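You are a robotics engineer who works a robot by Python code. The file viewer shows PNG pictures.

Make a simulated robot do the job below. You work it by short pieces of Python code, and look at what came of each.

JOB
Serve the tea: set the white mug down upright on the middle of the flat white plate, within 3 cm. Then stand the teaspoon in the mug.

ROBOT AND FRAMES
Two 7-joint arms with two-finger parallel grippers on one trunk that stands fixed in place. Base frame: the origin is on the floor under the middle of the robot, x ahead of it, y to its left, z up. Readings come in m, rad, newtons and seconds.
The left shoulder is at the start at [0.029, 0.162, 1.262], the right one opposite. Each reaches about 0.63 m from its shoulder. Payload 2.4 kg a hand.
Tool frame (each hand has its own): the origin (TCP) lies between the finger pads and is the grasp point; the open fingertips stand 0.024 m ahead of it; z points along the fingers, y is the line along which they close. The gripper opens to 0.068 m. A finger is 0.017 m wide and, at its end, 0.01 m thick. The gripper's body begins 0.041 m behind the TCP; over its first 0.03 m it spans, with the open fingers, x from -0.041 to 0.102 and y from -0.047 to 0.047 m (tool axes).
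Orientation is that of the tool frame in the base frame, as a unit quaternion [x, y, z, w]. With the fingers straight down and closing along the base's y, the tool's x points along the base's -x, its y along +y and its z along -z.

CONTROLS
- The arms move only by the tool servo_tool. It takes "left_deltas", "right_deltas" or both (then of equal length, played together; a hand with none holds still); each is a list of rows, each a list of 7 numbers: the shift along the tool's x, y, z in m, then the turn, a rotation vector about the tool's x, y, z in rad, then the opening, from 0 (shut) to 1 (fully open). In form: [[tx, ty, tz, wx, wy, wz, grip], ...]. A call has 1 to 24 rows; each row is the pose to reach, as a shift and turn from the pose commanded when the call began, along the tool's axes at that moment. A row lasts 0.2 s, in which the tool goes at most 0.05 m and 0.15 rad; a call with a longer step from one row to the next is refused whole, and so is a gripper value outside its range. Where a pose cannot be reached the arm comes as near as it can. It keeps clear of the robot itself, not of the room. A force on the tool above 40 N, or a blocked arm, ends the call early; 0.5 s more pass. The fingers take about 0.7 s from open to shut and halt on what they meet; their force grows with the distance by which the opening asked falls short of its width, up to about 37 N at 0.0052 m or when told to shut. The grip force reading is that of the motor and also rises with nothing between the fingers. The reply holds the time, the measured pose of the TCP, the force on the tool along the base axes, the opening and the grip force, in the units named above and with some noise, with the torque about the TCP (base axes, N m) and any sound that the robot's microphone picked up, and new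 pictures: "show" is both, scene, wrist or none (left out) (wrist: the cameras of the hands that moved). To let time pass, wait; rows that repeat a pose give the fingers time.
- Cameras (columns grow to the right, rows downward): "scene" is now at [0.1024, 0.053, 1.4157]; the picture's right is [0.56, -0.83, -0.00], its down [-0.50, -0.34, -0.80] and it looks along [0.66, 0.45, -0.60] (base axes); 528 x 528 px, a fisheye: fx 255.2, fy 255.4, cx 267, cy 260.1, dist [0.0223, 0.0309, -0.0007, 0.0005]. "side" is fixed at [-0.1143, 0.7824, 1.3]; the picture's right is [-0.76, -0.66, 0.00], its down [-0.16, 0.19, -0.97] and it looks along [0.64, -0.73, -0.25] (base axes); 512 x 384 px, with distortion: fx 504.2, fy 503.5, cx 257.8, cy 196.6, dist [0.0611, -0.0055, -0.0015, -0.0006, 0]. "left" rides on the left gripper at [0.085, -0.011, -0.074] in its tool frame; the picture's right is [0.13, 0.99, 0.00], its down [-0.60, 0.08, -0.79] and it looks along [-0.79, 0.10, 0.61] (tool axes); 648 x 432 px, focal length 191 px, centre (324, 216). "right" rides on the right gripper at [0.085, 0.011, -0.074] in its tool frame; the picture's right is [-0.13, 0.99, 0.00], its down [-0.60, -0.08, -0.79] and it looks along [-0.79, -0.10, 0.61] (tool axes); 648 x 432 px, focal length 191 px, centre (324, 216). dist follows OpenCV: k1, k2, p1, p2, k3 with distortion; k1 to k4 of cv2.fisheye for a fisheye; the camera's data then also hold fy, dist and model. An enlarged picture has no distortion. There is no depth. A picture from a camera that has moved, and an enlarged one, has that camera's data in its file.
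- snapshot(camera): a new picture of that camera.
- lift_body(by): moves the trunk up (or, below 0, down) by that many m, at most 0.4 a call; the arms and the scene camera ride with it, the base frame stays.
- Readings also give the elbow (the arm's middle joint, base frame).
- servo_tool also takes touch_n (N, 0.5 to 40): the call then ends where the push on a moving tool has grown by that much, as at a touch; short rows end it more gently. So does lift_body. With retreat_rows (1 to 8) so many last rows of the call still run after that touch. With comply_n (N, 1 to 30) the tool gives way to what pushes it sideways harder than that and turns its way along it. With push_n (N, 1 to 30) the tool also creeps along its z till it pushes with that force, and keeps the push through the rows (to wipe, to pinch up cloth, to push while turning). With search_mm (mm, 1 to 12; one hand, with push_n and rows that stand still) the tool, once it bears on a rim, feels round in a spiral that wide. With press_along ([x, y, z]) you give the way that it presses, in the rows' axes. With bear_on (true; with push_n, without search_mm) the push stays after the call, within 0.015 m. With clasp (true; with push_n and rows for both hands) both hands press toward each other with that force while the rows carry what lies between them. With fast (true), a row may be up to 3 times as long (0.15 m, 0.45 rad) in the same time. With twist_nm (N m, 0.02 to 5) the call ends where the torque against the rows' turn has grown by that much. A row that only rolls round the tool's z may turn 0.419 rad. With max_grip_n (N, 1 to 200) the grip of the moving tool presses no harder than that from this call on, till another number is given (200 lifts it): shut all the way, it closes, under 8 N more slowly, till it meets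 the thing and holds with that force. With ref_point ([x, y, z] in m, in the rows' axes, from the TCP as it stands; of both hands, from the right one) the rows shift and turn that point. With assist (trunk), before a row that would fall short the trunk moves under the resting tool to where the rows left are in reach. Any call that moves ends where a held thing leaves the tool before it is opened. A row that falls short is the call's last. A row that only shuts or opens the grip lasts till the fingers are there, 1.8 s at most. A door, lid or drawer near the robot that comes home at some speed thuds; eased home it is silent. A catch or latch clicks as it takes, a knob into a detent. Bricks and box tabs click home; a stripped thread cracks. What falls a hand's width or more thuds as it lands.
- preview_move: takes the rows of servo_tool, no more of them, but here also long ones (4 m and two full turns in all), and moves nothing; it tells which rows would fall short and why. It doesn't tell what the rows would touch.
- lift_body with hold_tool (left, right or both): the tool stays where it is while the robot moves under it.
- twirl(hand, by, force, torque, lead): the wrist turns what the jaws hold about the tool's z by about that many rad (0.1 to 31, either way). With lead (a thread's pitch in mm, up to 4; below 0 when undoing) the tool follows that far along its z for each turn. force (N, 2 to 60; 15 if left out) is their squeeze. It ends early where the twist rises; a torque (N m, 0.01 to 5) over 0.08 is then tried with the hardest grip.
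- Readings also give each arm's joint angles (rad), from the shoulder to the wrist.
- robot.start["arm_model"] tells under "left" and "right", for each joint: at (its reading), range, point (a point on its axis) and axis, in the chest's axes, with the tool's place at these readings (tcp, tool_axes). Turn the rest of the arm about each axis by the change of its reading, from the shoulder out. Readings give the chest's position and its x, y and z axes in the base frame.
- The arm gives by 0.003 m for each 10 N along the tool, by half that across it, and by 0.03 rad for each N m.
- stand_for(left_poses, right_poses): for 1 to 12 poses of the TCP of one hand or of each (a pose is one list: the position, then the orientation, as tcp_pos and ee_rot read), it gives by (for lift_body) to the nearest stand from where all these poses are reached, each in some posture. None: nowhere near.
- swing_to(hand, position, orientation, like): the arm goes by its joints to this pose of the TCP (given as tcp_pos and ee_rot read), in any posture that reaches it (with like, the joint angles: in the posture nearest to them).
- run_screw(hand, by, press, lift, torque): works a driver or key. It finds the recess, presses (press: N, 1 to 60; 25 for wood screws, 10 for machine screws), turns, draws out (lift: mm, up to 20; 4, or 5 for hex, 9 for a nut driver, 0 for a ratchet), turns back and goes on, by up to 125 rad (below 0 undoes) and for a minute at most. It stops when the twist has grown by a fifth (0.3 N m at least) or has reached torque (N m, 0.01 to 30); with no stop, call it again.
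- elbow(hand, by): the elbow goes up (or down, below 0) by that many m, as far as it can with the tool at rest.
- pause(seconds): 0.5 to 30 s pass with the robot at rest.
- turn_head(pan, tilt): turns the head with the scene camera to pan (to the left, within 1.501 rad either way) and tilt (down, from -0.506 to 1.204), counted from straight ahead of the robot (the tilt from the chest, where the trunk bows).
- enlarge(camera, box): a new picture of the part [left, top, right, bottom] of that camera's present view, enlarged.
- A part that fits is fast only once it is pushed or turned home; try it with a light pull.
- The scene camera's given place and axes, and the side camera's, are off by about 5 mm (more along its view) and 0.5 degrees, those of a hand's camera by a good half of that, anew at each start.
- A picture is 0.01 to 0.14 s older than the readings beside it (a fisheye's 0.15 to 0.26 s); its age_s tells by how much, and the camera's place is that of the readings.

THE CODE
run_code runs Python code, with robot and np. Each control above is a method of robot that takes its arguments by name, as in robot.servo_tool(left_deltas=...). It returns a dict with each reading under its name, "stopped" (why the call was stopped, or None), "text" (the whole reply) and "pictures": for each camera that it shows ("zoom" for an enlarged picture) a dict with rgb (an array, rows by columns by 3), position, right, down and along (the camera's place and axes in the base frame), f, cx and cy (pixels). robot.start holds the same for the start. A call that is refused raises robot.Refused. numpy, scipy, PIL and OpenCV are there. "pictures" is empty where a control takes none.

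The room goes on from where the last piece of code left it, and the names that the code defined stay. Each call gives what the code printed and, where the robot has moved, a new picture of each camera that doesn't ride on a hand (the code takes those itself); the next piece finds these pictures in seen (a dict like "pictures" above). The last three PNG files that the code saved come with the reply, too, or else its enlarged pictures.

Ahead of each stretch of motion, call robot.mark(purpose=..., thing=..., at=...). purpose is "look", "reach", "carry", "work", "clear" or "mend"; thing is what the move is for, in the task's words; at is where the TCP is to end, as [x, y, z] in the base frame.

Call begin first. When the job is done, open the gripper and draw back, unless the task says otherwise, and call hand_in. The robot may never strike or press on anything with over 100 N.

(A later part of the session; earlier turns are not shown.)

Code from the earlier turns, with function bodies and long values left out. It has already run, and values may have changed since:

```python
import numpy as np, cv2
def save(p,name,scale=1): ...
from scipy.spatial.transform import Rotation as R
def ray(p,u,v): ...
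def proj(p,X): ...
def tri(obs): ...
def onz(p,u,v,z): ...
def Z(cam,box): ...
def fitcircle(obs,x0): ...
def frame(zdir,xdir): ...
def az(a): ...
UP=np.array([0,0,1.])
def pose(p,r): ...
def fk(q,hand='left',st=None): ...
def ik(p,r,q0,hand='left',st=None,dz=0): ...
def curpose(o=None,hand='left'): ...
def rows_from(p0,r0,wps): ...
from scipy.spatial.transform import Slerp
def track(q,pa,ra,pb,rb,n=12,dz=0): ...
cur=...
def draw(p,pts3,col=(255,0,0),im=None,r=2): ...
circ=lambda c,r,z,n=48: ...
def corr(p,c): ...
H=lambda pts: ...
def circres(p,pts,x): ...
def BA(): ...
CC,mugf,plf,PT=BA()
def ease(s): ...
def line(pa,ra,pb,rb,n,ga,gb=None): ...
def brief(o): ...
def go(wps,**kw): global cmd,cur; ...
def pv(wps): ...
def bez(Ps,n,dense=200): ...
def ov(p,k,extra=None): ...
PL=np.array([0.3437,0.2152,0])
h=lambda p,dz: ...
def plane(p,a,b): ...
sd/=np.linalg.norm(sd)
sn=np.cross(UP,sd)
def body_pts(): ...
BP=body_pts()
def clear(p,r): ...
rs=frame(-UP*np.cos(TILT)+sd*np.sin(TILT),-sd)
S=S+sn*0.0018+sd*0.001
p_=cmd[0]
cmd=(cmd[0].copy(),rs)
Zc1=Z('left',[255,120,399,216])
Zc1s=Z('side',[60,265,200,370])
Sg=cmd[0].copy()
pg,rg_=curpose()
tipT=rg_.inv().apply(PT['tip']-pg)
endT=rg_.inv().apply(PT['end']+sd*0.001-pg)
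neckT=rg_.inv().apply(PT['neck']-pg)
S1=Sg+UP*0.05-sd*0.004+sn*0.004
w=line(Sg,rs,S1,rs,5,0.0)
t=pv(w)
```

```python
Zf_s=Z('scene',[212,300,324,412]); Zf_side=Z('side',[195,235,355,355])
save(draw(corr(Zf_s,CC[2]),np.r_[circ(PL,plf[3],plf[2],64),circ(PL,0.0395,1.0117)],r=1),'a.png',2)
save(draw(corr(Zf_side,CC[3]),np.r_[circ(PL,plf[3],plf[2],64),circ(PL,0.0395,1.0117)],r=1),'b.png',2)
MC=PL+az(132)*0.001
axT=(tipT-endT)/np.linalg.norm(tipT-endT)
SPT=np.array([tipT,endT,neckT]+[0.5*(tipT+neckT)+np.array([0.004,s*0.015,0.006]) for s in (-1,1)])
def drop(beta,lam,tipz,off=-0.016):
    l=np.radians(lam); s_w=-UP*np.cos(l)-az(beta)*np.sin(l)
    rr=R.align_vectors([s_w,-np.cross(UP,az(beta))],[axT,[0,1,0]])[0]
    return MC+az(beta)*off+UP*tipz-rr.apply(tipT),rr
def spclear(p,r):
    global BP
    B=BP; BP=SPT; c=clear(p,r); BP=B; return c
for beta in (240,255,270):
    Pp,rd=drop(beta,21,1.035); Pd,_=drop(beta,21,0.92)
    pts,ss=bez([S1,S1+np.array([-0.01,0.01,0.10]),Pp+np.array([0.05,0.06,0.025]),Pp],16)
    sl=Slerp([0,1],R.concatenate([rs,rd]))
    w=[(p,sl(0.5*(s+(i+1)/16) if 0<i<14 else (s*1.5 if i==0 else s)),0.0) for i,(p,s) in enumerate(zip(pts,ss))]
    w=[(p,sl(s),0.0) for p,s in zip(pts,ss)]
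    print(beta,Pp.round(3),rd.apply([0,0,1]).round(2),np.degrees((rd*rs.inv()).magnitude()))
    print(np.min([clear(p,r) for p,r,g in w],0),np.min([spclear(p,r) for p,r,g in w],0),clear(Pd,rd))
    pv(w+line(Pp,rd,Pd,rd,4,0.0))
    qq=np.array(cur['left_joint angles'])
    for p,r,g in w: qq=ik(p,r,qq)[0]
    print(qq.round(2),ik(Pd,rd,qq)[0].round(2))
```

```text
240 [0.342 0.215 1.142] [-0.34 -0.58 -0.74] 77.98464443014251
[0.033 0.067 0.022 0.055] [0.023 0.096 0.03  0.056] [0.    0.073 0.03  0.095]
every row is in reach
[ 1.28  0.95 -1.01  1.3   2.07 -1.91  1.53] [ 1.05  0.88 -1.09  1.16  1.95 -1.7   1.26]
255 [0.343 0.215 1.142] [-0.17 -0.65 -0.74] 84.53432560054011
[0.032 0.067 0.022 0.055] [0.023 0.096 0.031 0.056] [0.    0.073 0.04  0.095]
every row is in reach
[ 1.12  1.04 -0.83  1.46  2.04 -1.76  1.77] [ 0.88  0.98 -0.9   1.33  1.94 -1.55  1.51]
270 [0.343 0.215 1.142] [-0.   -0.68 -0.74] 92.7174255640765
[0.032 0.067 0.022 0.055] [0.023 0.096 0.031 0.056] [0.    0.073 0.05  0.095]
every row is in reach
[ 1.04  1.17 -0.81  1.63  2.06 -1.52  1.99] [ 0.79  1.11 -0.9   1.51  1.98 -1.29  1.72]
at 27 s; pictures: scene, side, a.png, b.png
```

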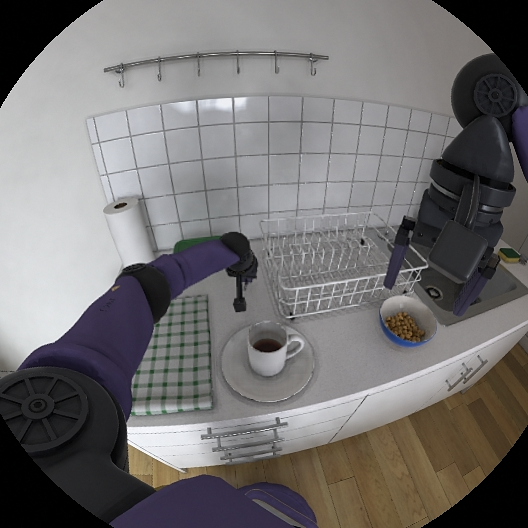

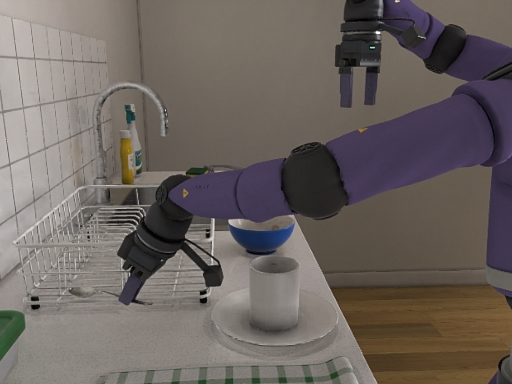

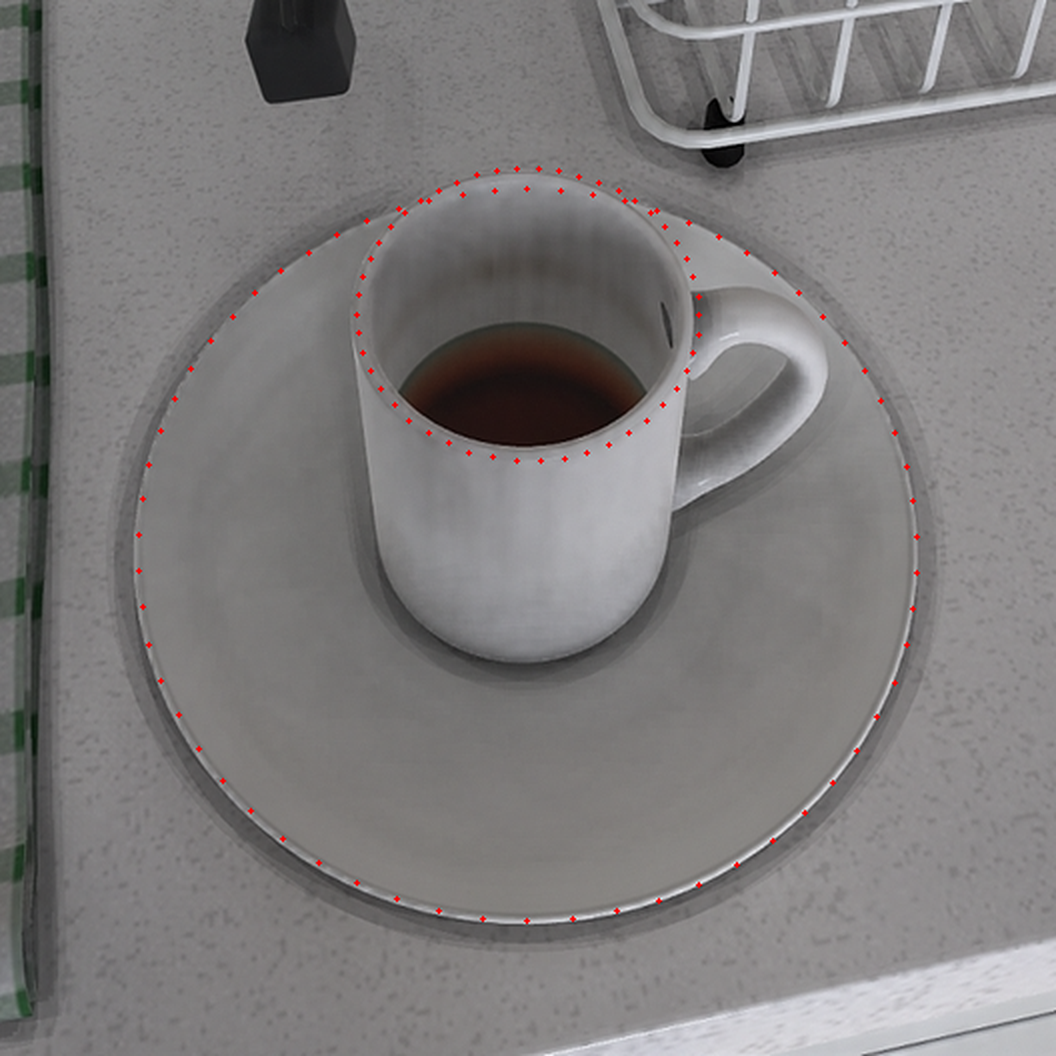

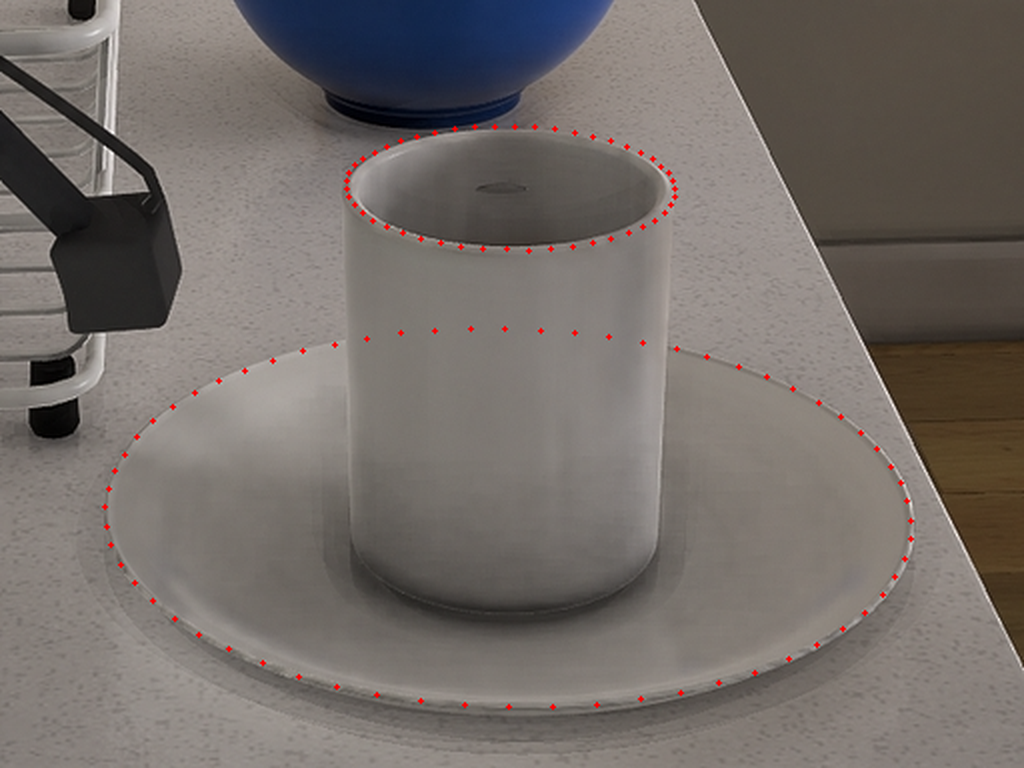

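```python
BETA,LAM=255,20
Pp,rd=drop(BETA,LAM,1.032); Pd,_=drop(BETA,LAM,0.924)
pts,ss=bez([S1,S1+np.array([-0.01,0.01,0.10]),Pp+np.array([0.04,0.05,0.03]),Pp],16)
sl=Slerp([0,1],R.concatenate([rs,rd]))
w=[(p,sl(s),0.0) for p,s in zip(pts,ss)]
print(np.min([clear(p,r) for p,r,g in w],0),np.min([spclear(p,r) for p,r,g in w],0))
F=Pd+rd.apply([[x,y,z] for x in (-0.0085,0.0085) for y in (0.02,) for z in (0.024,0.012,0)]+[[-0.041,0,-0.041]])
print(np.c_[np.linalg.norm(F[:,:2]-MC[:2],axis=1),F[:,2]].round(4))
t=pv(w)
if 'short' not in t:
    robot.mark(purpose='carry',thing='teaspoon',at=[float(v) for v in Pd])
    go(w)
    pc,rc=curpose(); X=np.r_[pc+rc.apply([tipT,neckT,endT]),circ(MC,0.035,1.0117,24)]
    a=Z('scene',[205,255,335,385]); save(draw(corr(a,CC[2]),X,r=1),'a.png',2)
    b=Z('side',[180,150,380,300]); save(draw(corr(b,CC[3]),X,r=1),'b.png',2)
    save(robot.snapshot(camera='left')['pictures']['left'],'c.png',2)
```

```text
[0.032 0.067 0.022 0.055] [0.02  0.096 0.031 0.056]
[[0.0223 1.0084]
 [0.0201 1.0171]
 [0.0211 1.0258]
 [0.0299 1.0201]
 [0.0244 1.0288]
 [0.0208 1.0375]
 [0.0584 1.0332]]
every row is in reach
stopped None | t 31.0
  left_tcp_pos [0.3406, 0.2166, 1.1393]
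  left_ee_rot [-0.562, 0.739, -0.227, -0.294]
  left_wrist_force [0.2, 0.3, 0.3]
  left_ft_torque [-0.02, -0.01, 0.0]
  left_grip_width 0.0069
  left_gripper_force 36.9
  left_joint angles [1.131, 1.094, -0.894, 1.499, 2.101, -1.702, 1.747]
  left_elbow [0.1503, 0.3651, 1.2185]
 > left joints allow a turn about the tool's z of: [4.712, -1.222]
at 31 s; pictures: scene, side, a.png, b.png, c.png
```

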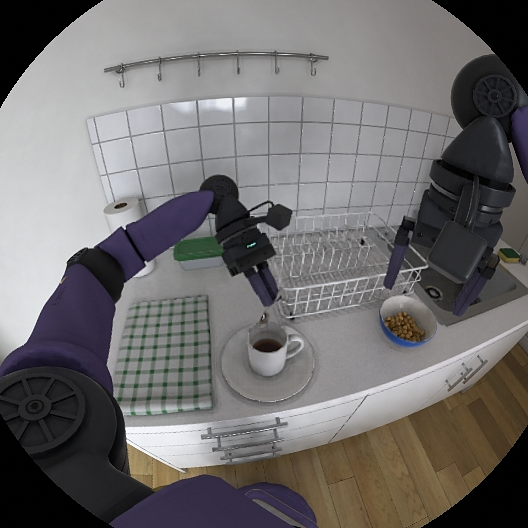

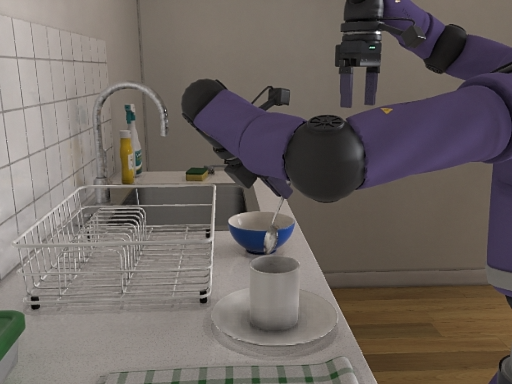

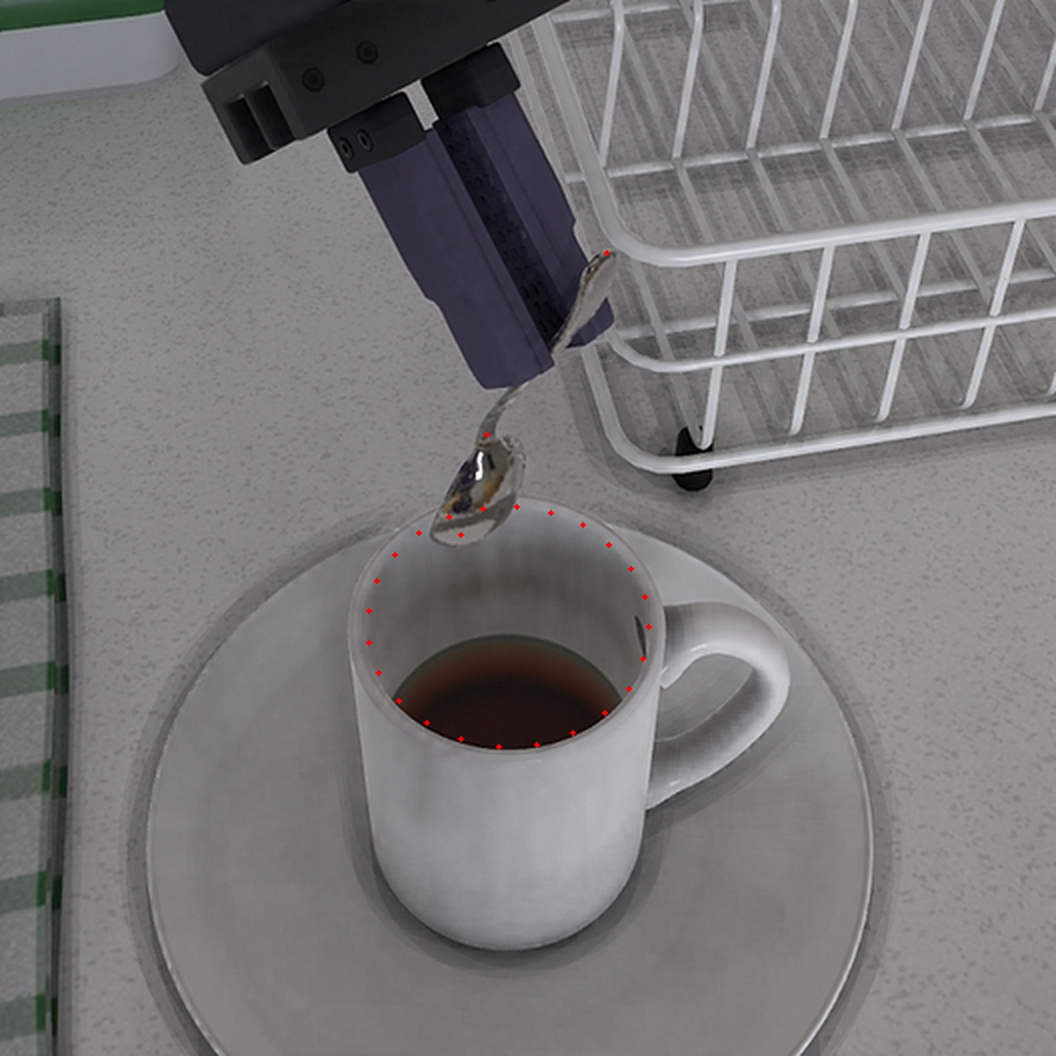

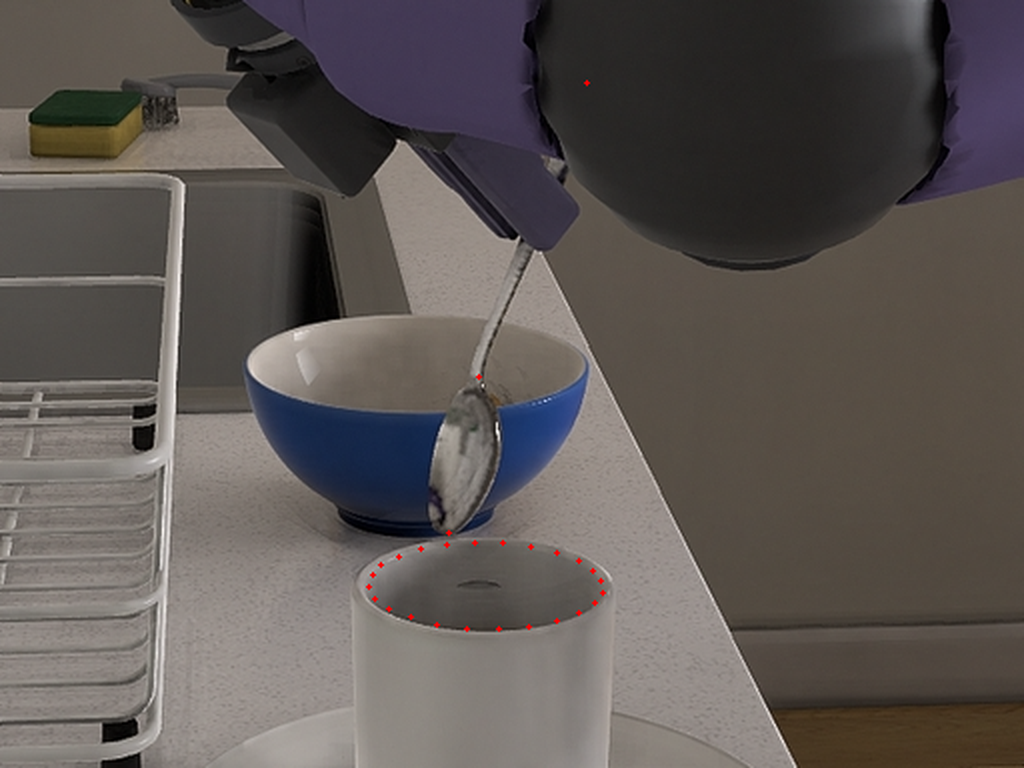

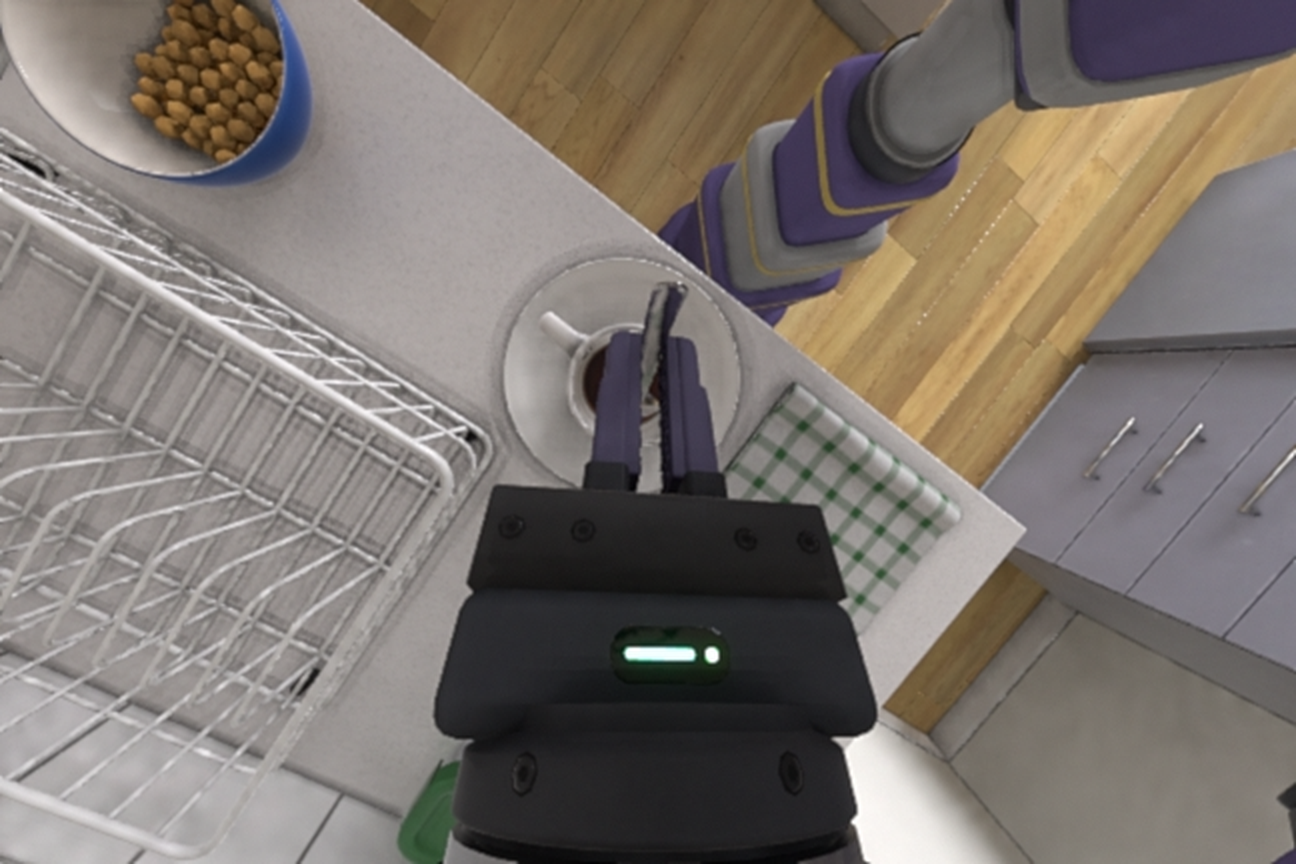

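```python
P1,_=drop(BETA,LAM,0.935)
w=line(cmd[0],rd,P1,rd,7,0.0)
robot.mark(purpose='carry',thing='teaspoon',at=[float(v) for v in Pd])
go(w)
if cur['stopped'] is None and np.linalg.norm(cur['left_wrist_force'])<2.5:
    w=[(P1-UP*d,rd,0.0) for d in np.arange(0.0025,0.0176,0.0025)]
    go(w,touch_n=1.5)
pc,rc=curpose(); X=pc+rc.apply([tipT,neckT,endT]); print(X.round(4))
a=Z('scene',[215,280,325,390]); save(draw(corr(a,CC[2]),X,r=1),'a.png',2)
b=Z('side',[200,205,360,325]); save(draw(corr(b,CC[3]),X,r=1),'b.png',2)
Zc3=Z('left',[255,120,399,216]); save((0.5*Zc1['rgb']+0.5*Zc3['rgb']).astype(np.uint8),'c.png',2)
```

```text
stopped None | t 32.7
  left_tcp_pos [0.3411, 0.2179, 1.0408]
  left_ee_rot [-0.563, 0.739, -0.227, -0.294]
  left_wrist_force [0.7, 0.4, -0.1]
  left_ft_torque [0.02, -0.01, -0.01]
  left_grip_width 0.0069
  left_gripper_force 36.6
  left_joint angles [0.911, 1.037, -0.946, 1.393, 2.004, -1.531, 1.518]
  left_elbow [0.1476, 0.3553, 1.1857]
 > left joints allow a turn about the tool's z of: [4.538, -1.571]
stopped stopped in row 6 (left hand): the force on the tool changed by as much as was asked; the commanded pose now lies on the row's line, as far along as the tool got | t 34.4
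  left_tcp_pos [0.3413, 0.2173, 1.0312]
  left_ee_rot [-0.562, 0.739, -0.227, -0.294]
  left_wrist_force [-0.1, -0.1, 0.4]
  left_ft_torque [-0.03, 0.01, -0.03]
  left_grip_width 0.0069
  left_gripper_force 36.7
  left_joint angles [0.897, 1.021, -0.951, 1.368, 1.991, -1.518, 1.496]
  left_elbow [0.1462, 0.3534, 1.1811]
 > left joints allow a turn about the tool's z of: [4.538, -1.571]
 > stopped in row 6 (left hand): the force on the tool changed by as much as was asked; the commanded pose now lies on the row's line, as far along as the tool got
[[0.3459 0.2319 0.9235]
 [0.3429 0.222  0.9701]
 [0.3328 0.1867 1.0538]]
at 34 s; pictures: scene, side, a.png, b.png, c.png
```

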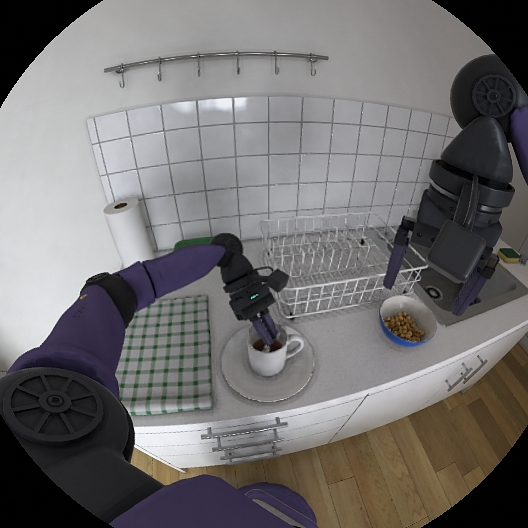

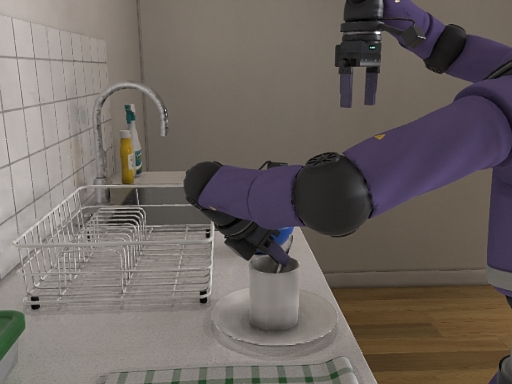

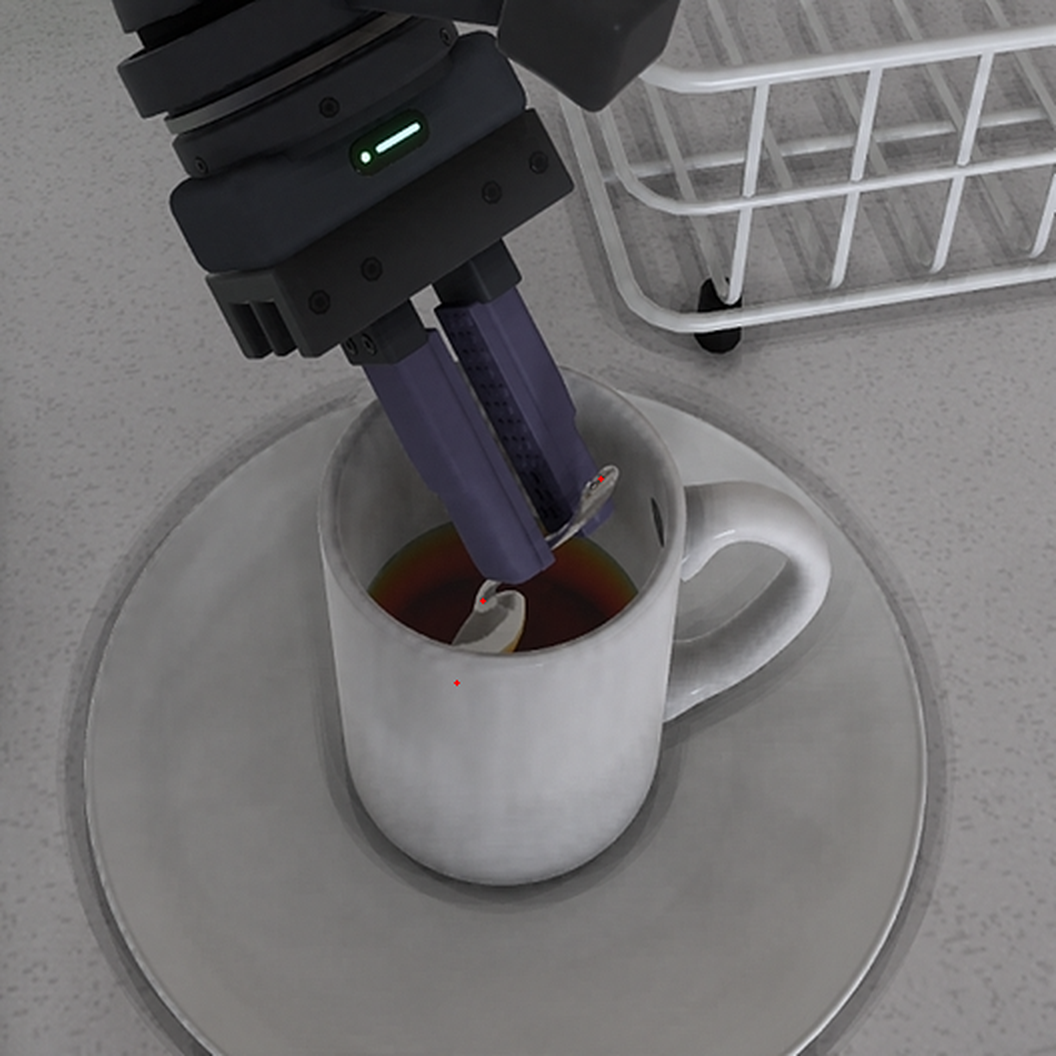

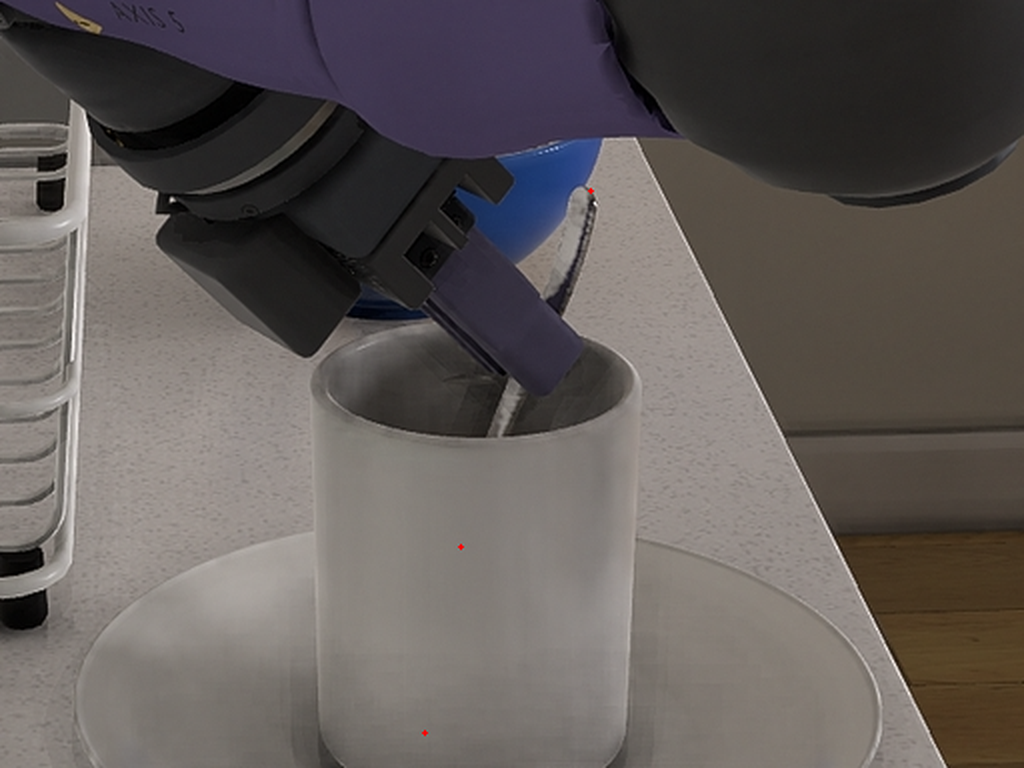

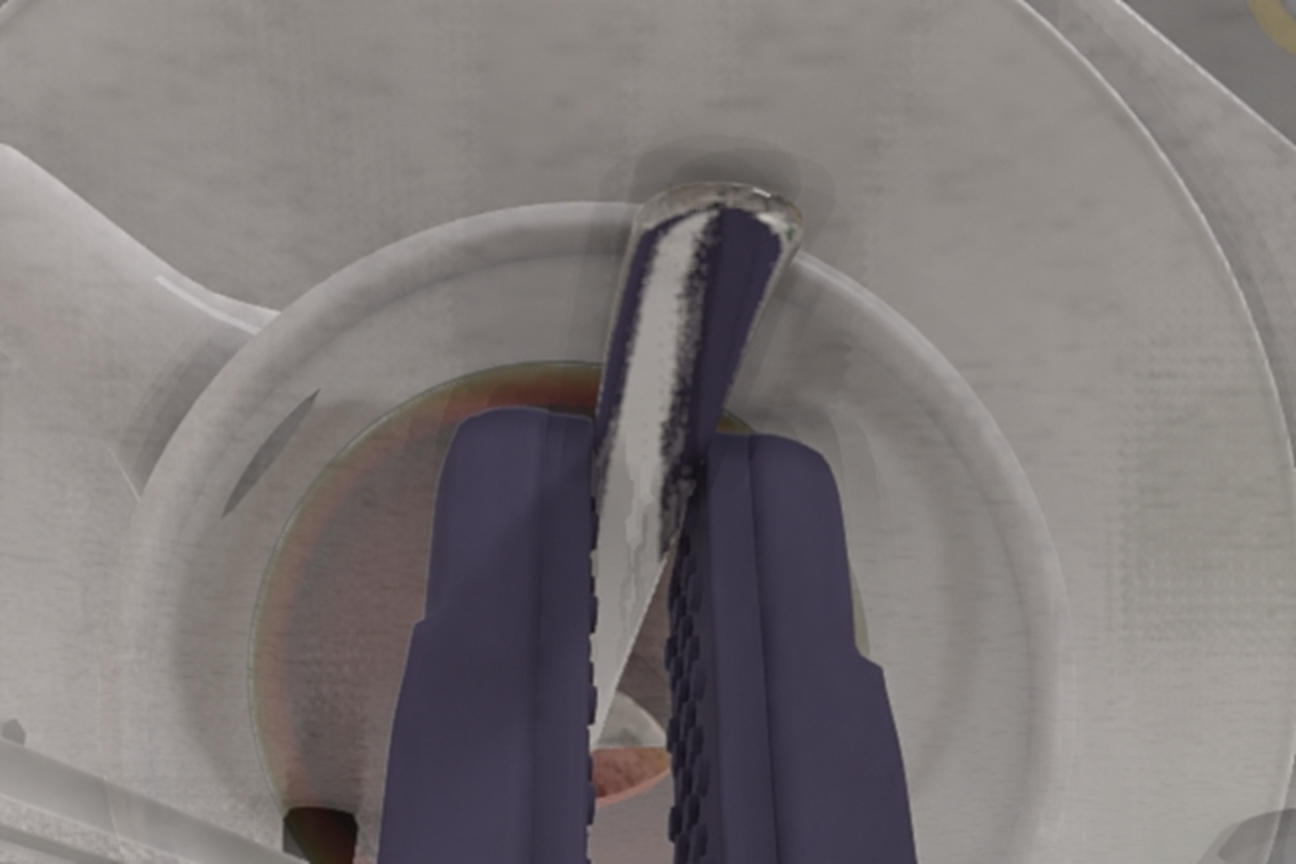

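```python
pr=cmd[0].copy(); cmd=(pr,rd)
Pe=pr-rd.apply([0,0,0.13])+UP*0.015
w=[(pr,rd,0.3),(pr,rd,0.3)]+[(p,r,0.3 if i<2 else 1.0) for i,(p,r,g) in enumerate(line(pr,rd,Pe,rd,7,0.3))]
t=pv(w)
if 'short' not in t:
    robot.mark(purpose='clear',thing='teaspoon',at=[float(v) for v in Pe])
    go(w)
    a=Z('scene',[210,295,325,410]); save(draw(corr(a,CC[2]),np.r_[circ(PL,plf[3],plf[2],48),circ(PL,0.0395,1.0117,24)],r=1),'a.png',2)
    b=Z('side',[185,220,365,355]); save(draw(corr(b,CC[3]),np.r_[circ(PL,plf[3],plf[2],48),circ(PL,0.0395,1.0117,24)],r=1),'b.png',2)
    save(robot.snapshot(camera='left')['pictures']['left'],'c.png',2)
```

```text
every row is in reach
stopped None | t 37.4
  left_tcp_pos [0.3629, 0.3033, 1.1431]
  left_ee_rot [-0.564, 0.738, -0.228, -0.294]
  left_wrist_force [0.0, -0.1, -0.9]
  left_ft_torque [0.0, 0.0, 0.03]
  left_grip_width 0.0677
  left_gripper_force 0.1
  left_joint angles [1.279, 0.99, -0.892, 0.923, 1.943, -2.004, 1.389]
  left_elbow [0.1732, 0.3513, 1.2294]
 > left joints allow a turn about the tool's z of: [1.222, -1.571]
at 37 s; pictures: scene, side, a.png, b.png, c.png
```

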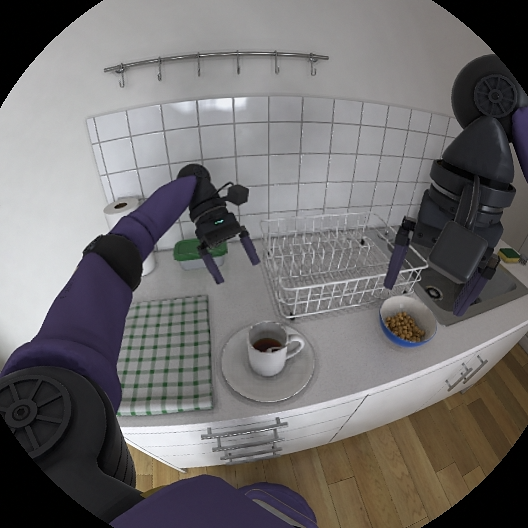

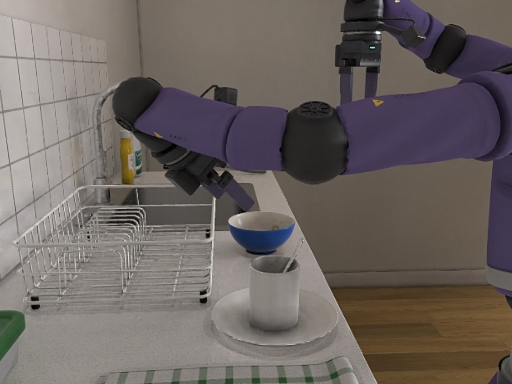

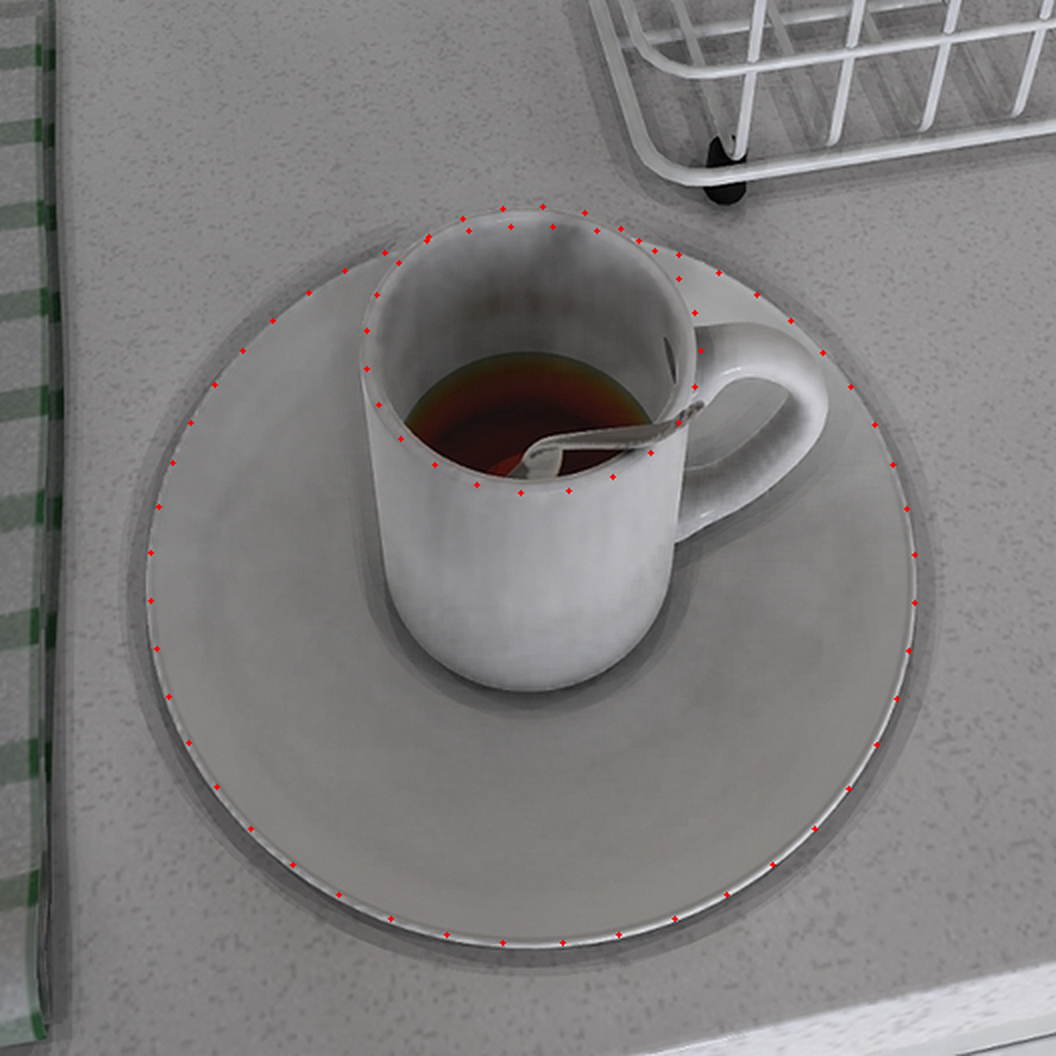

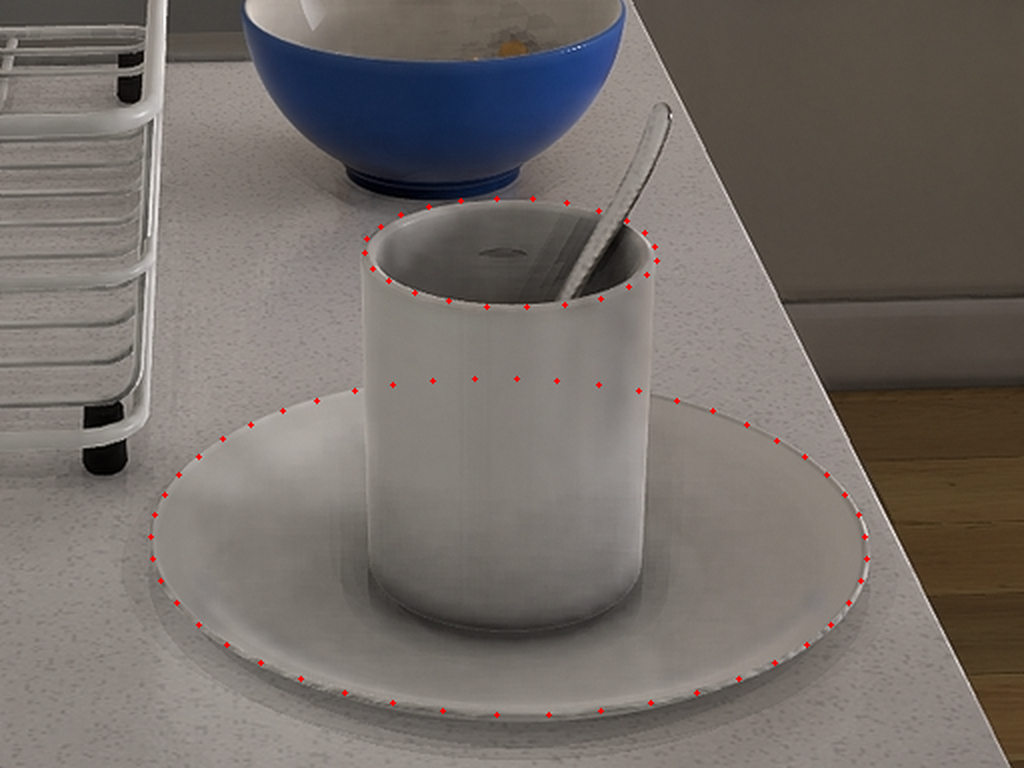

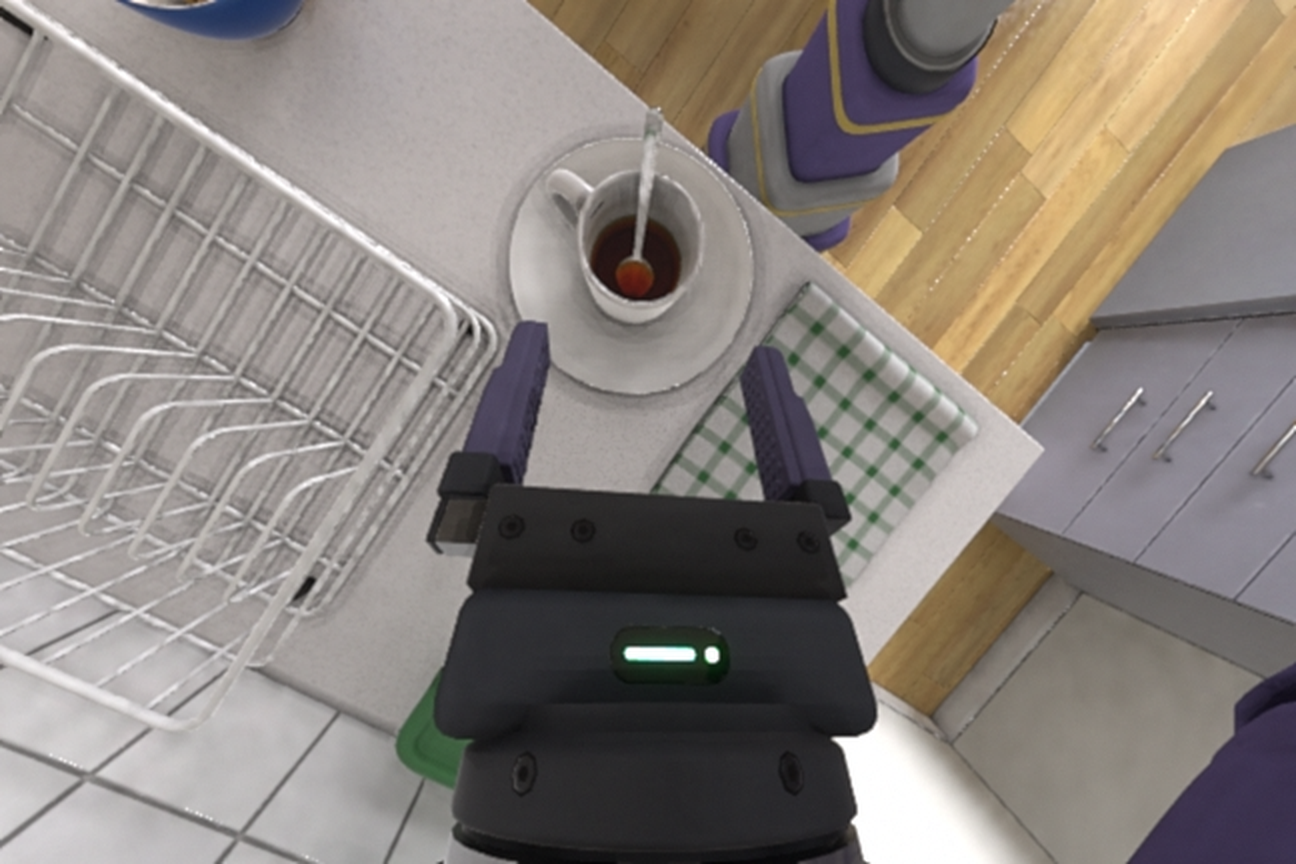

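Request:
hand_in()

```text
Handed in.
```

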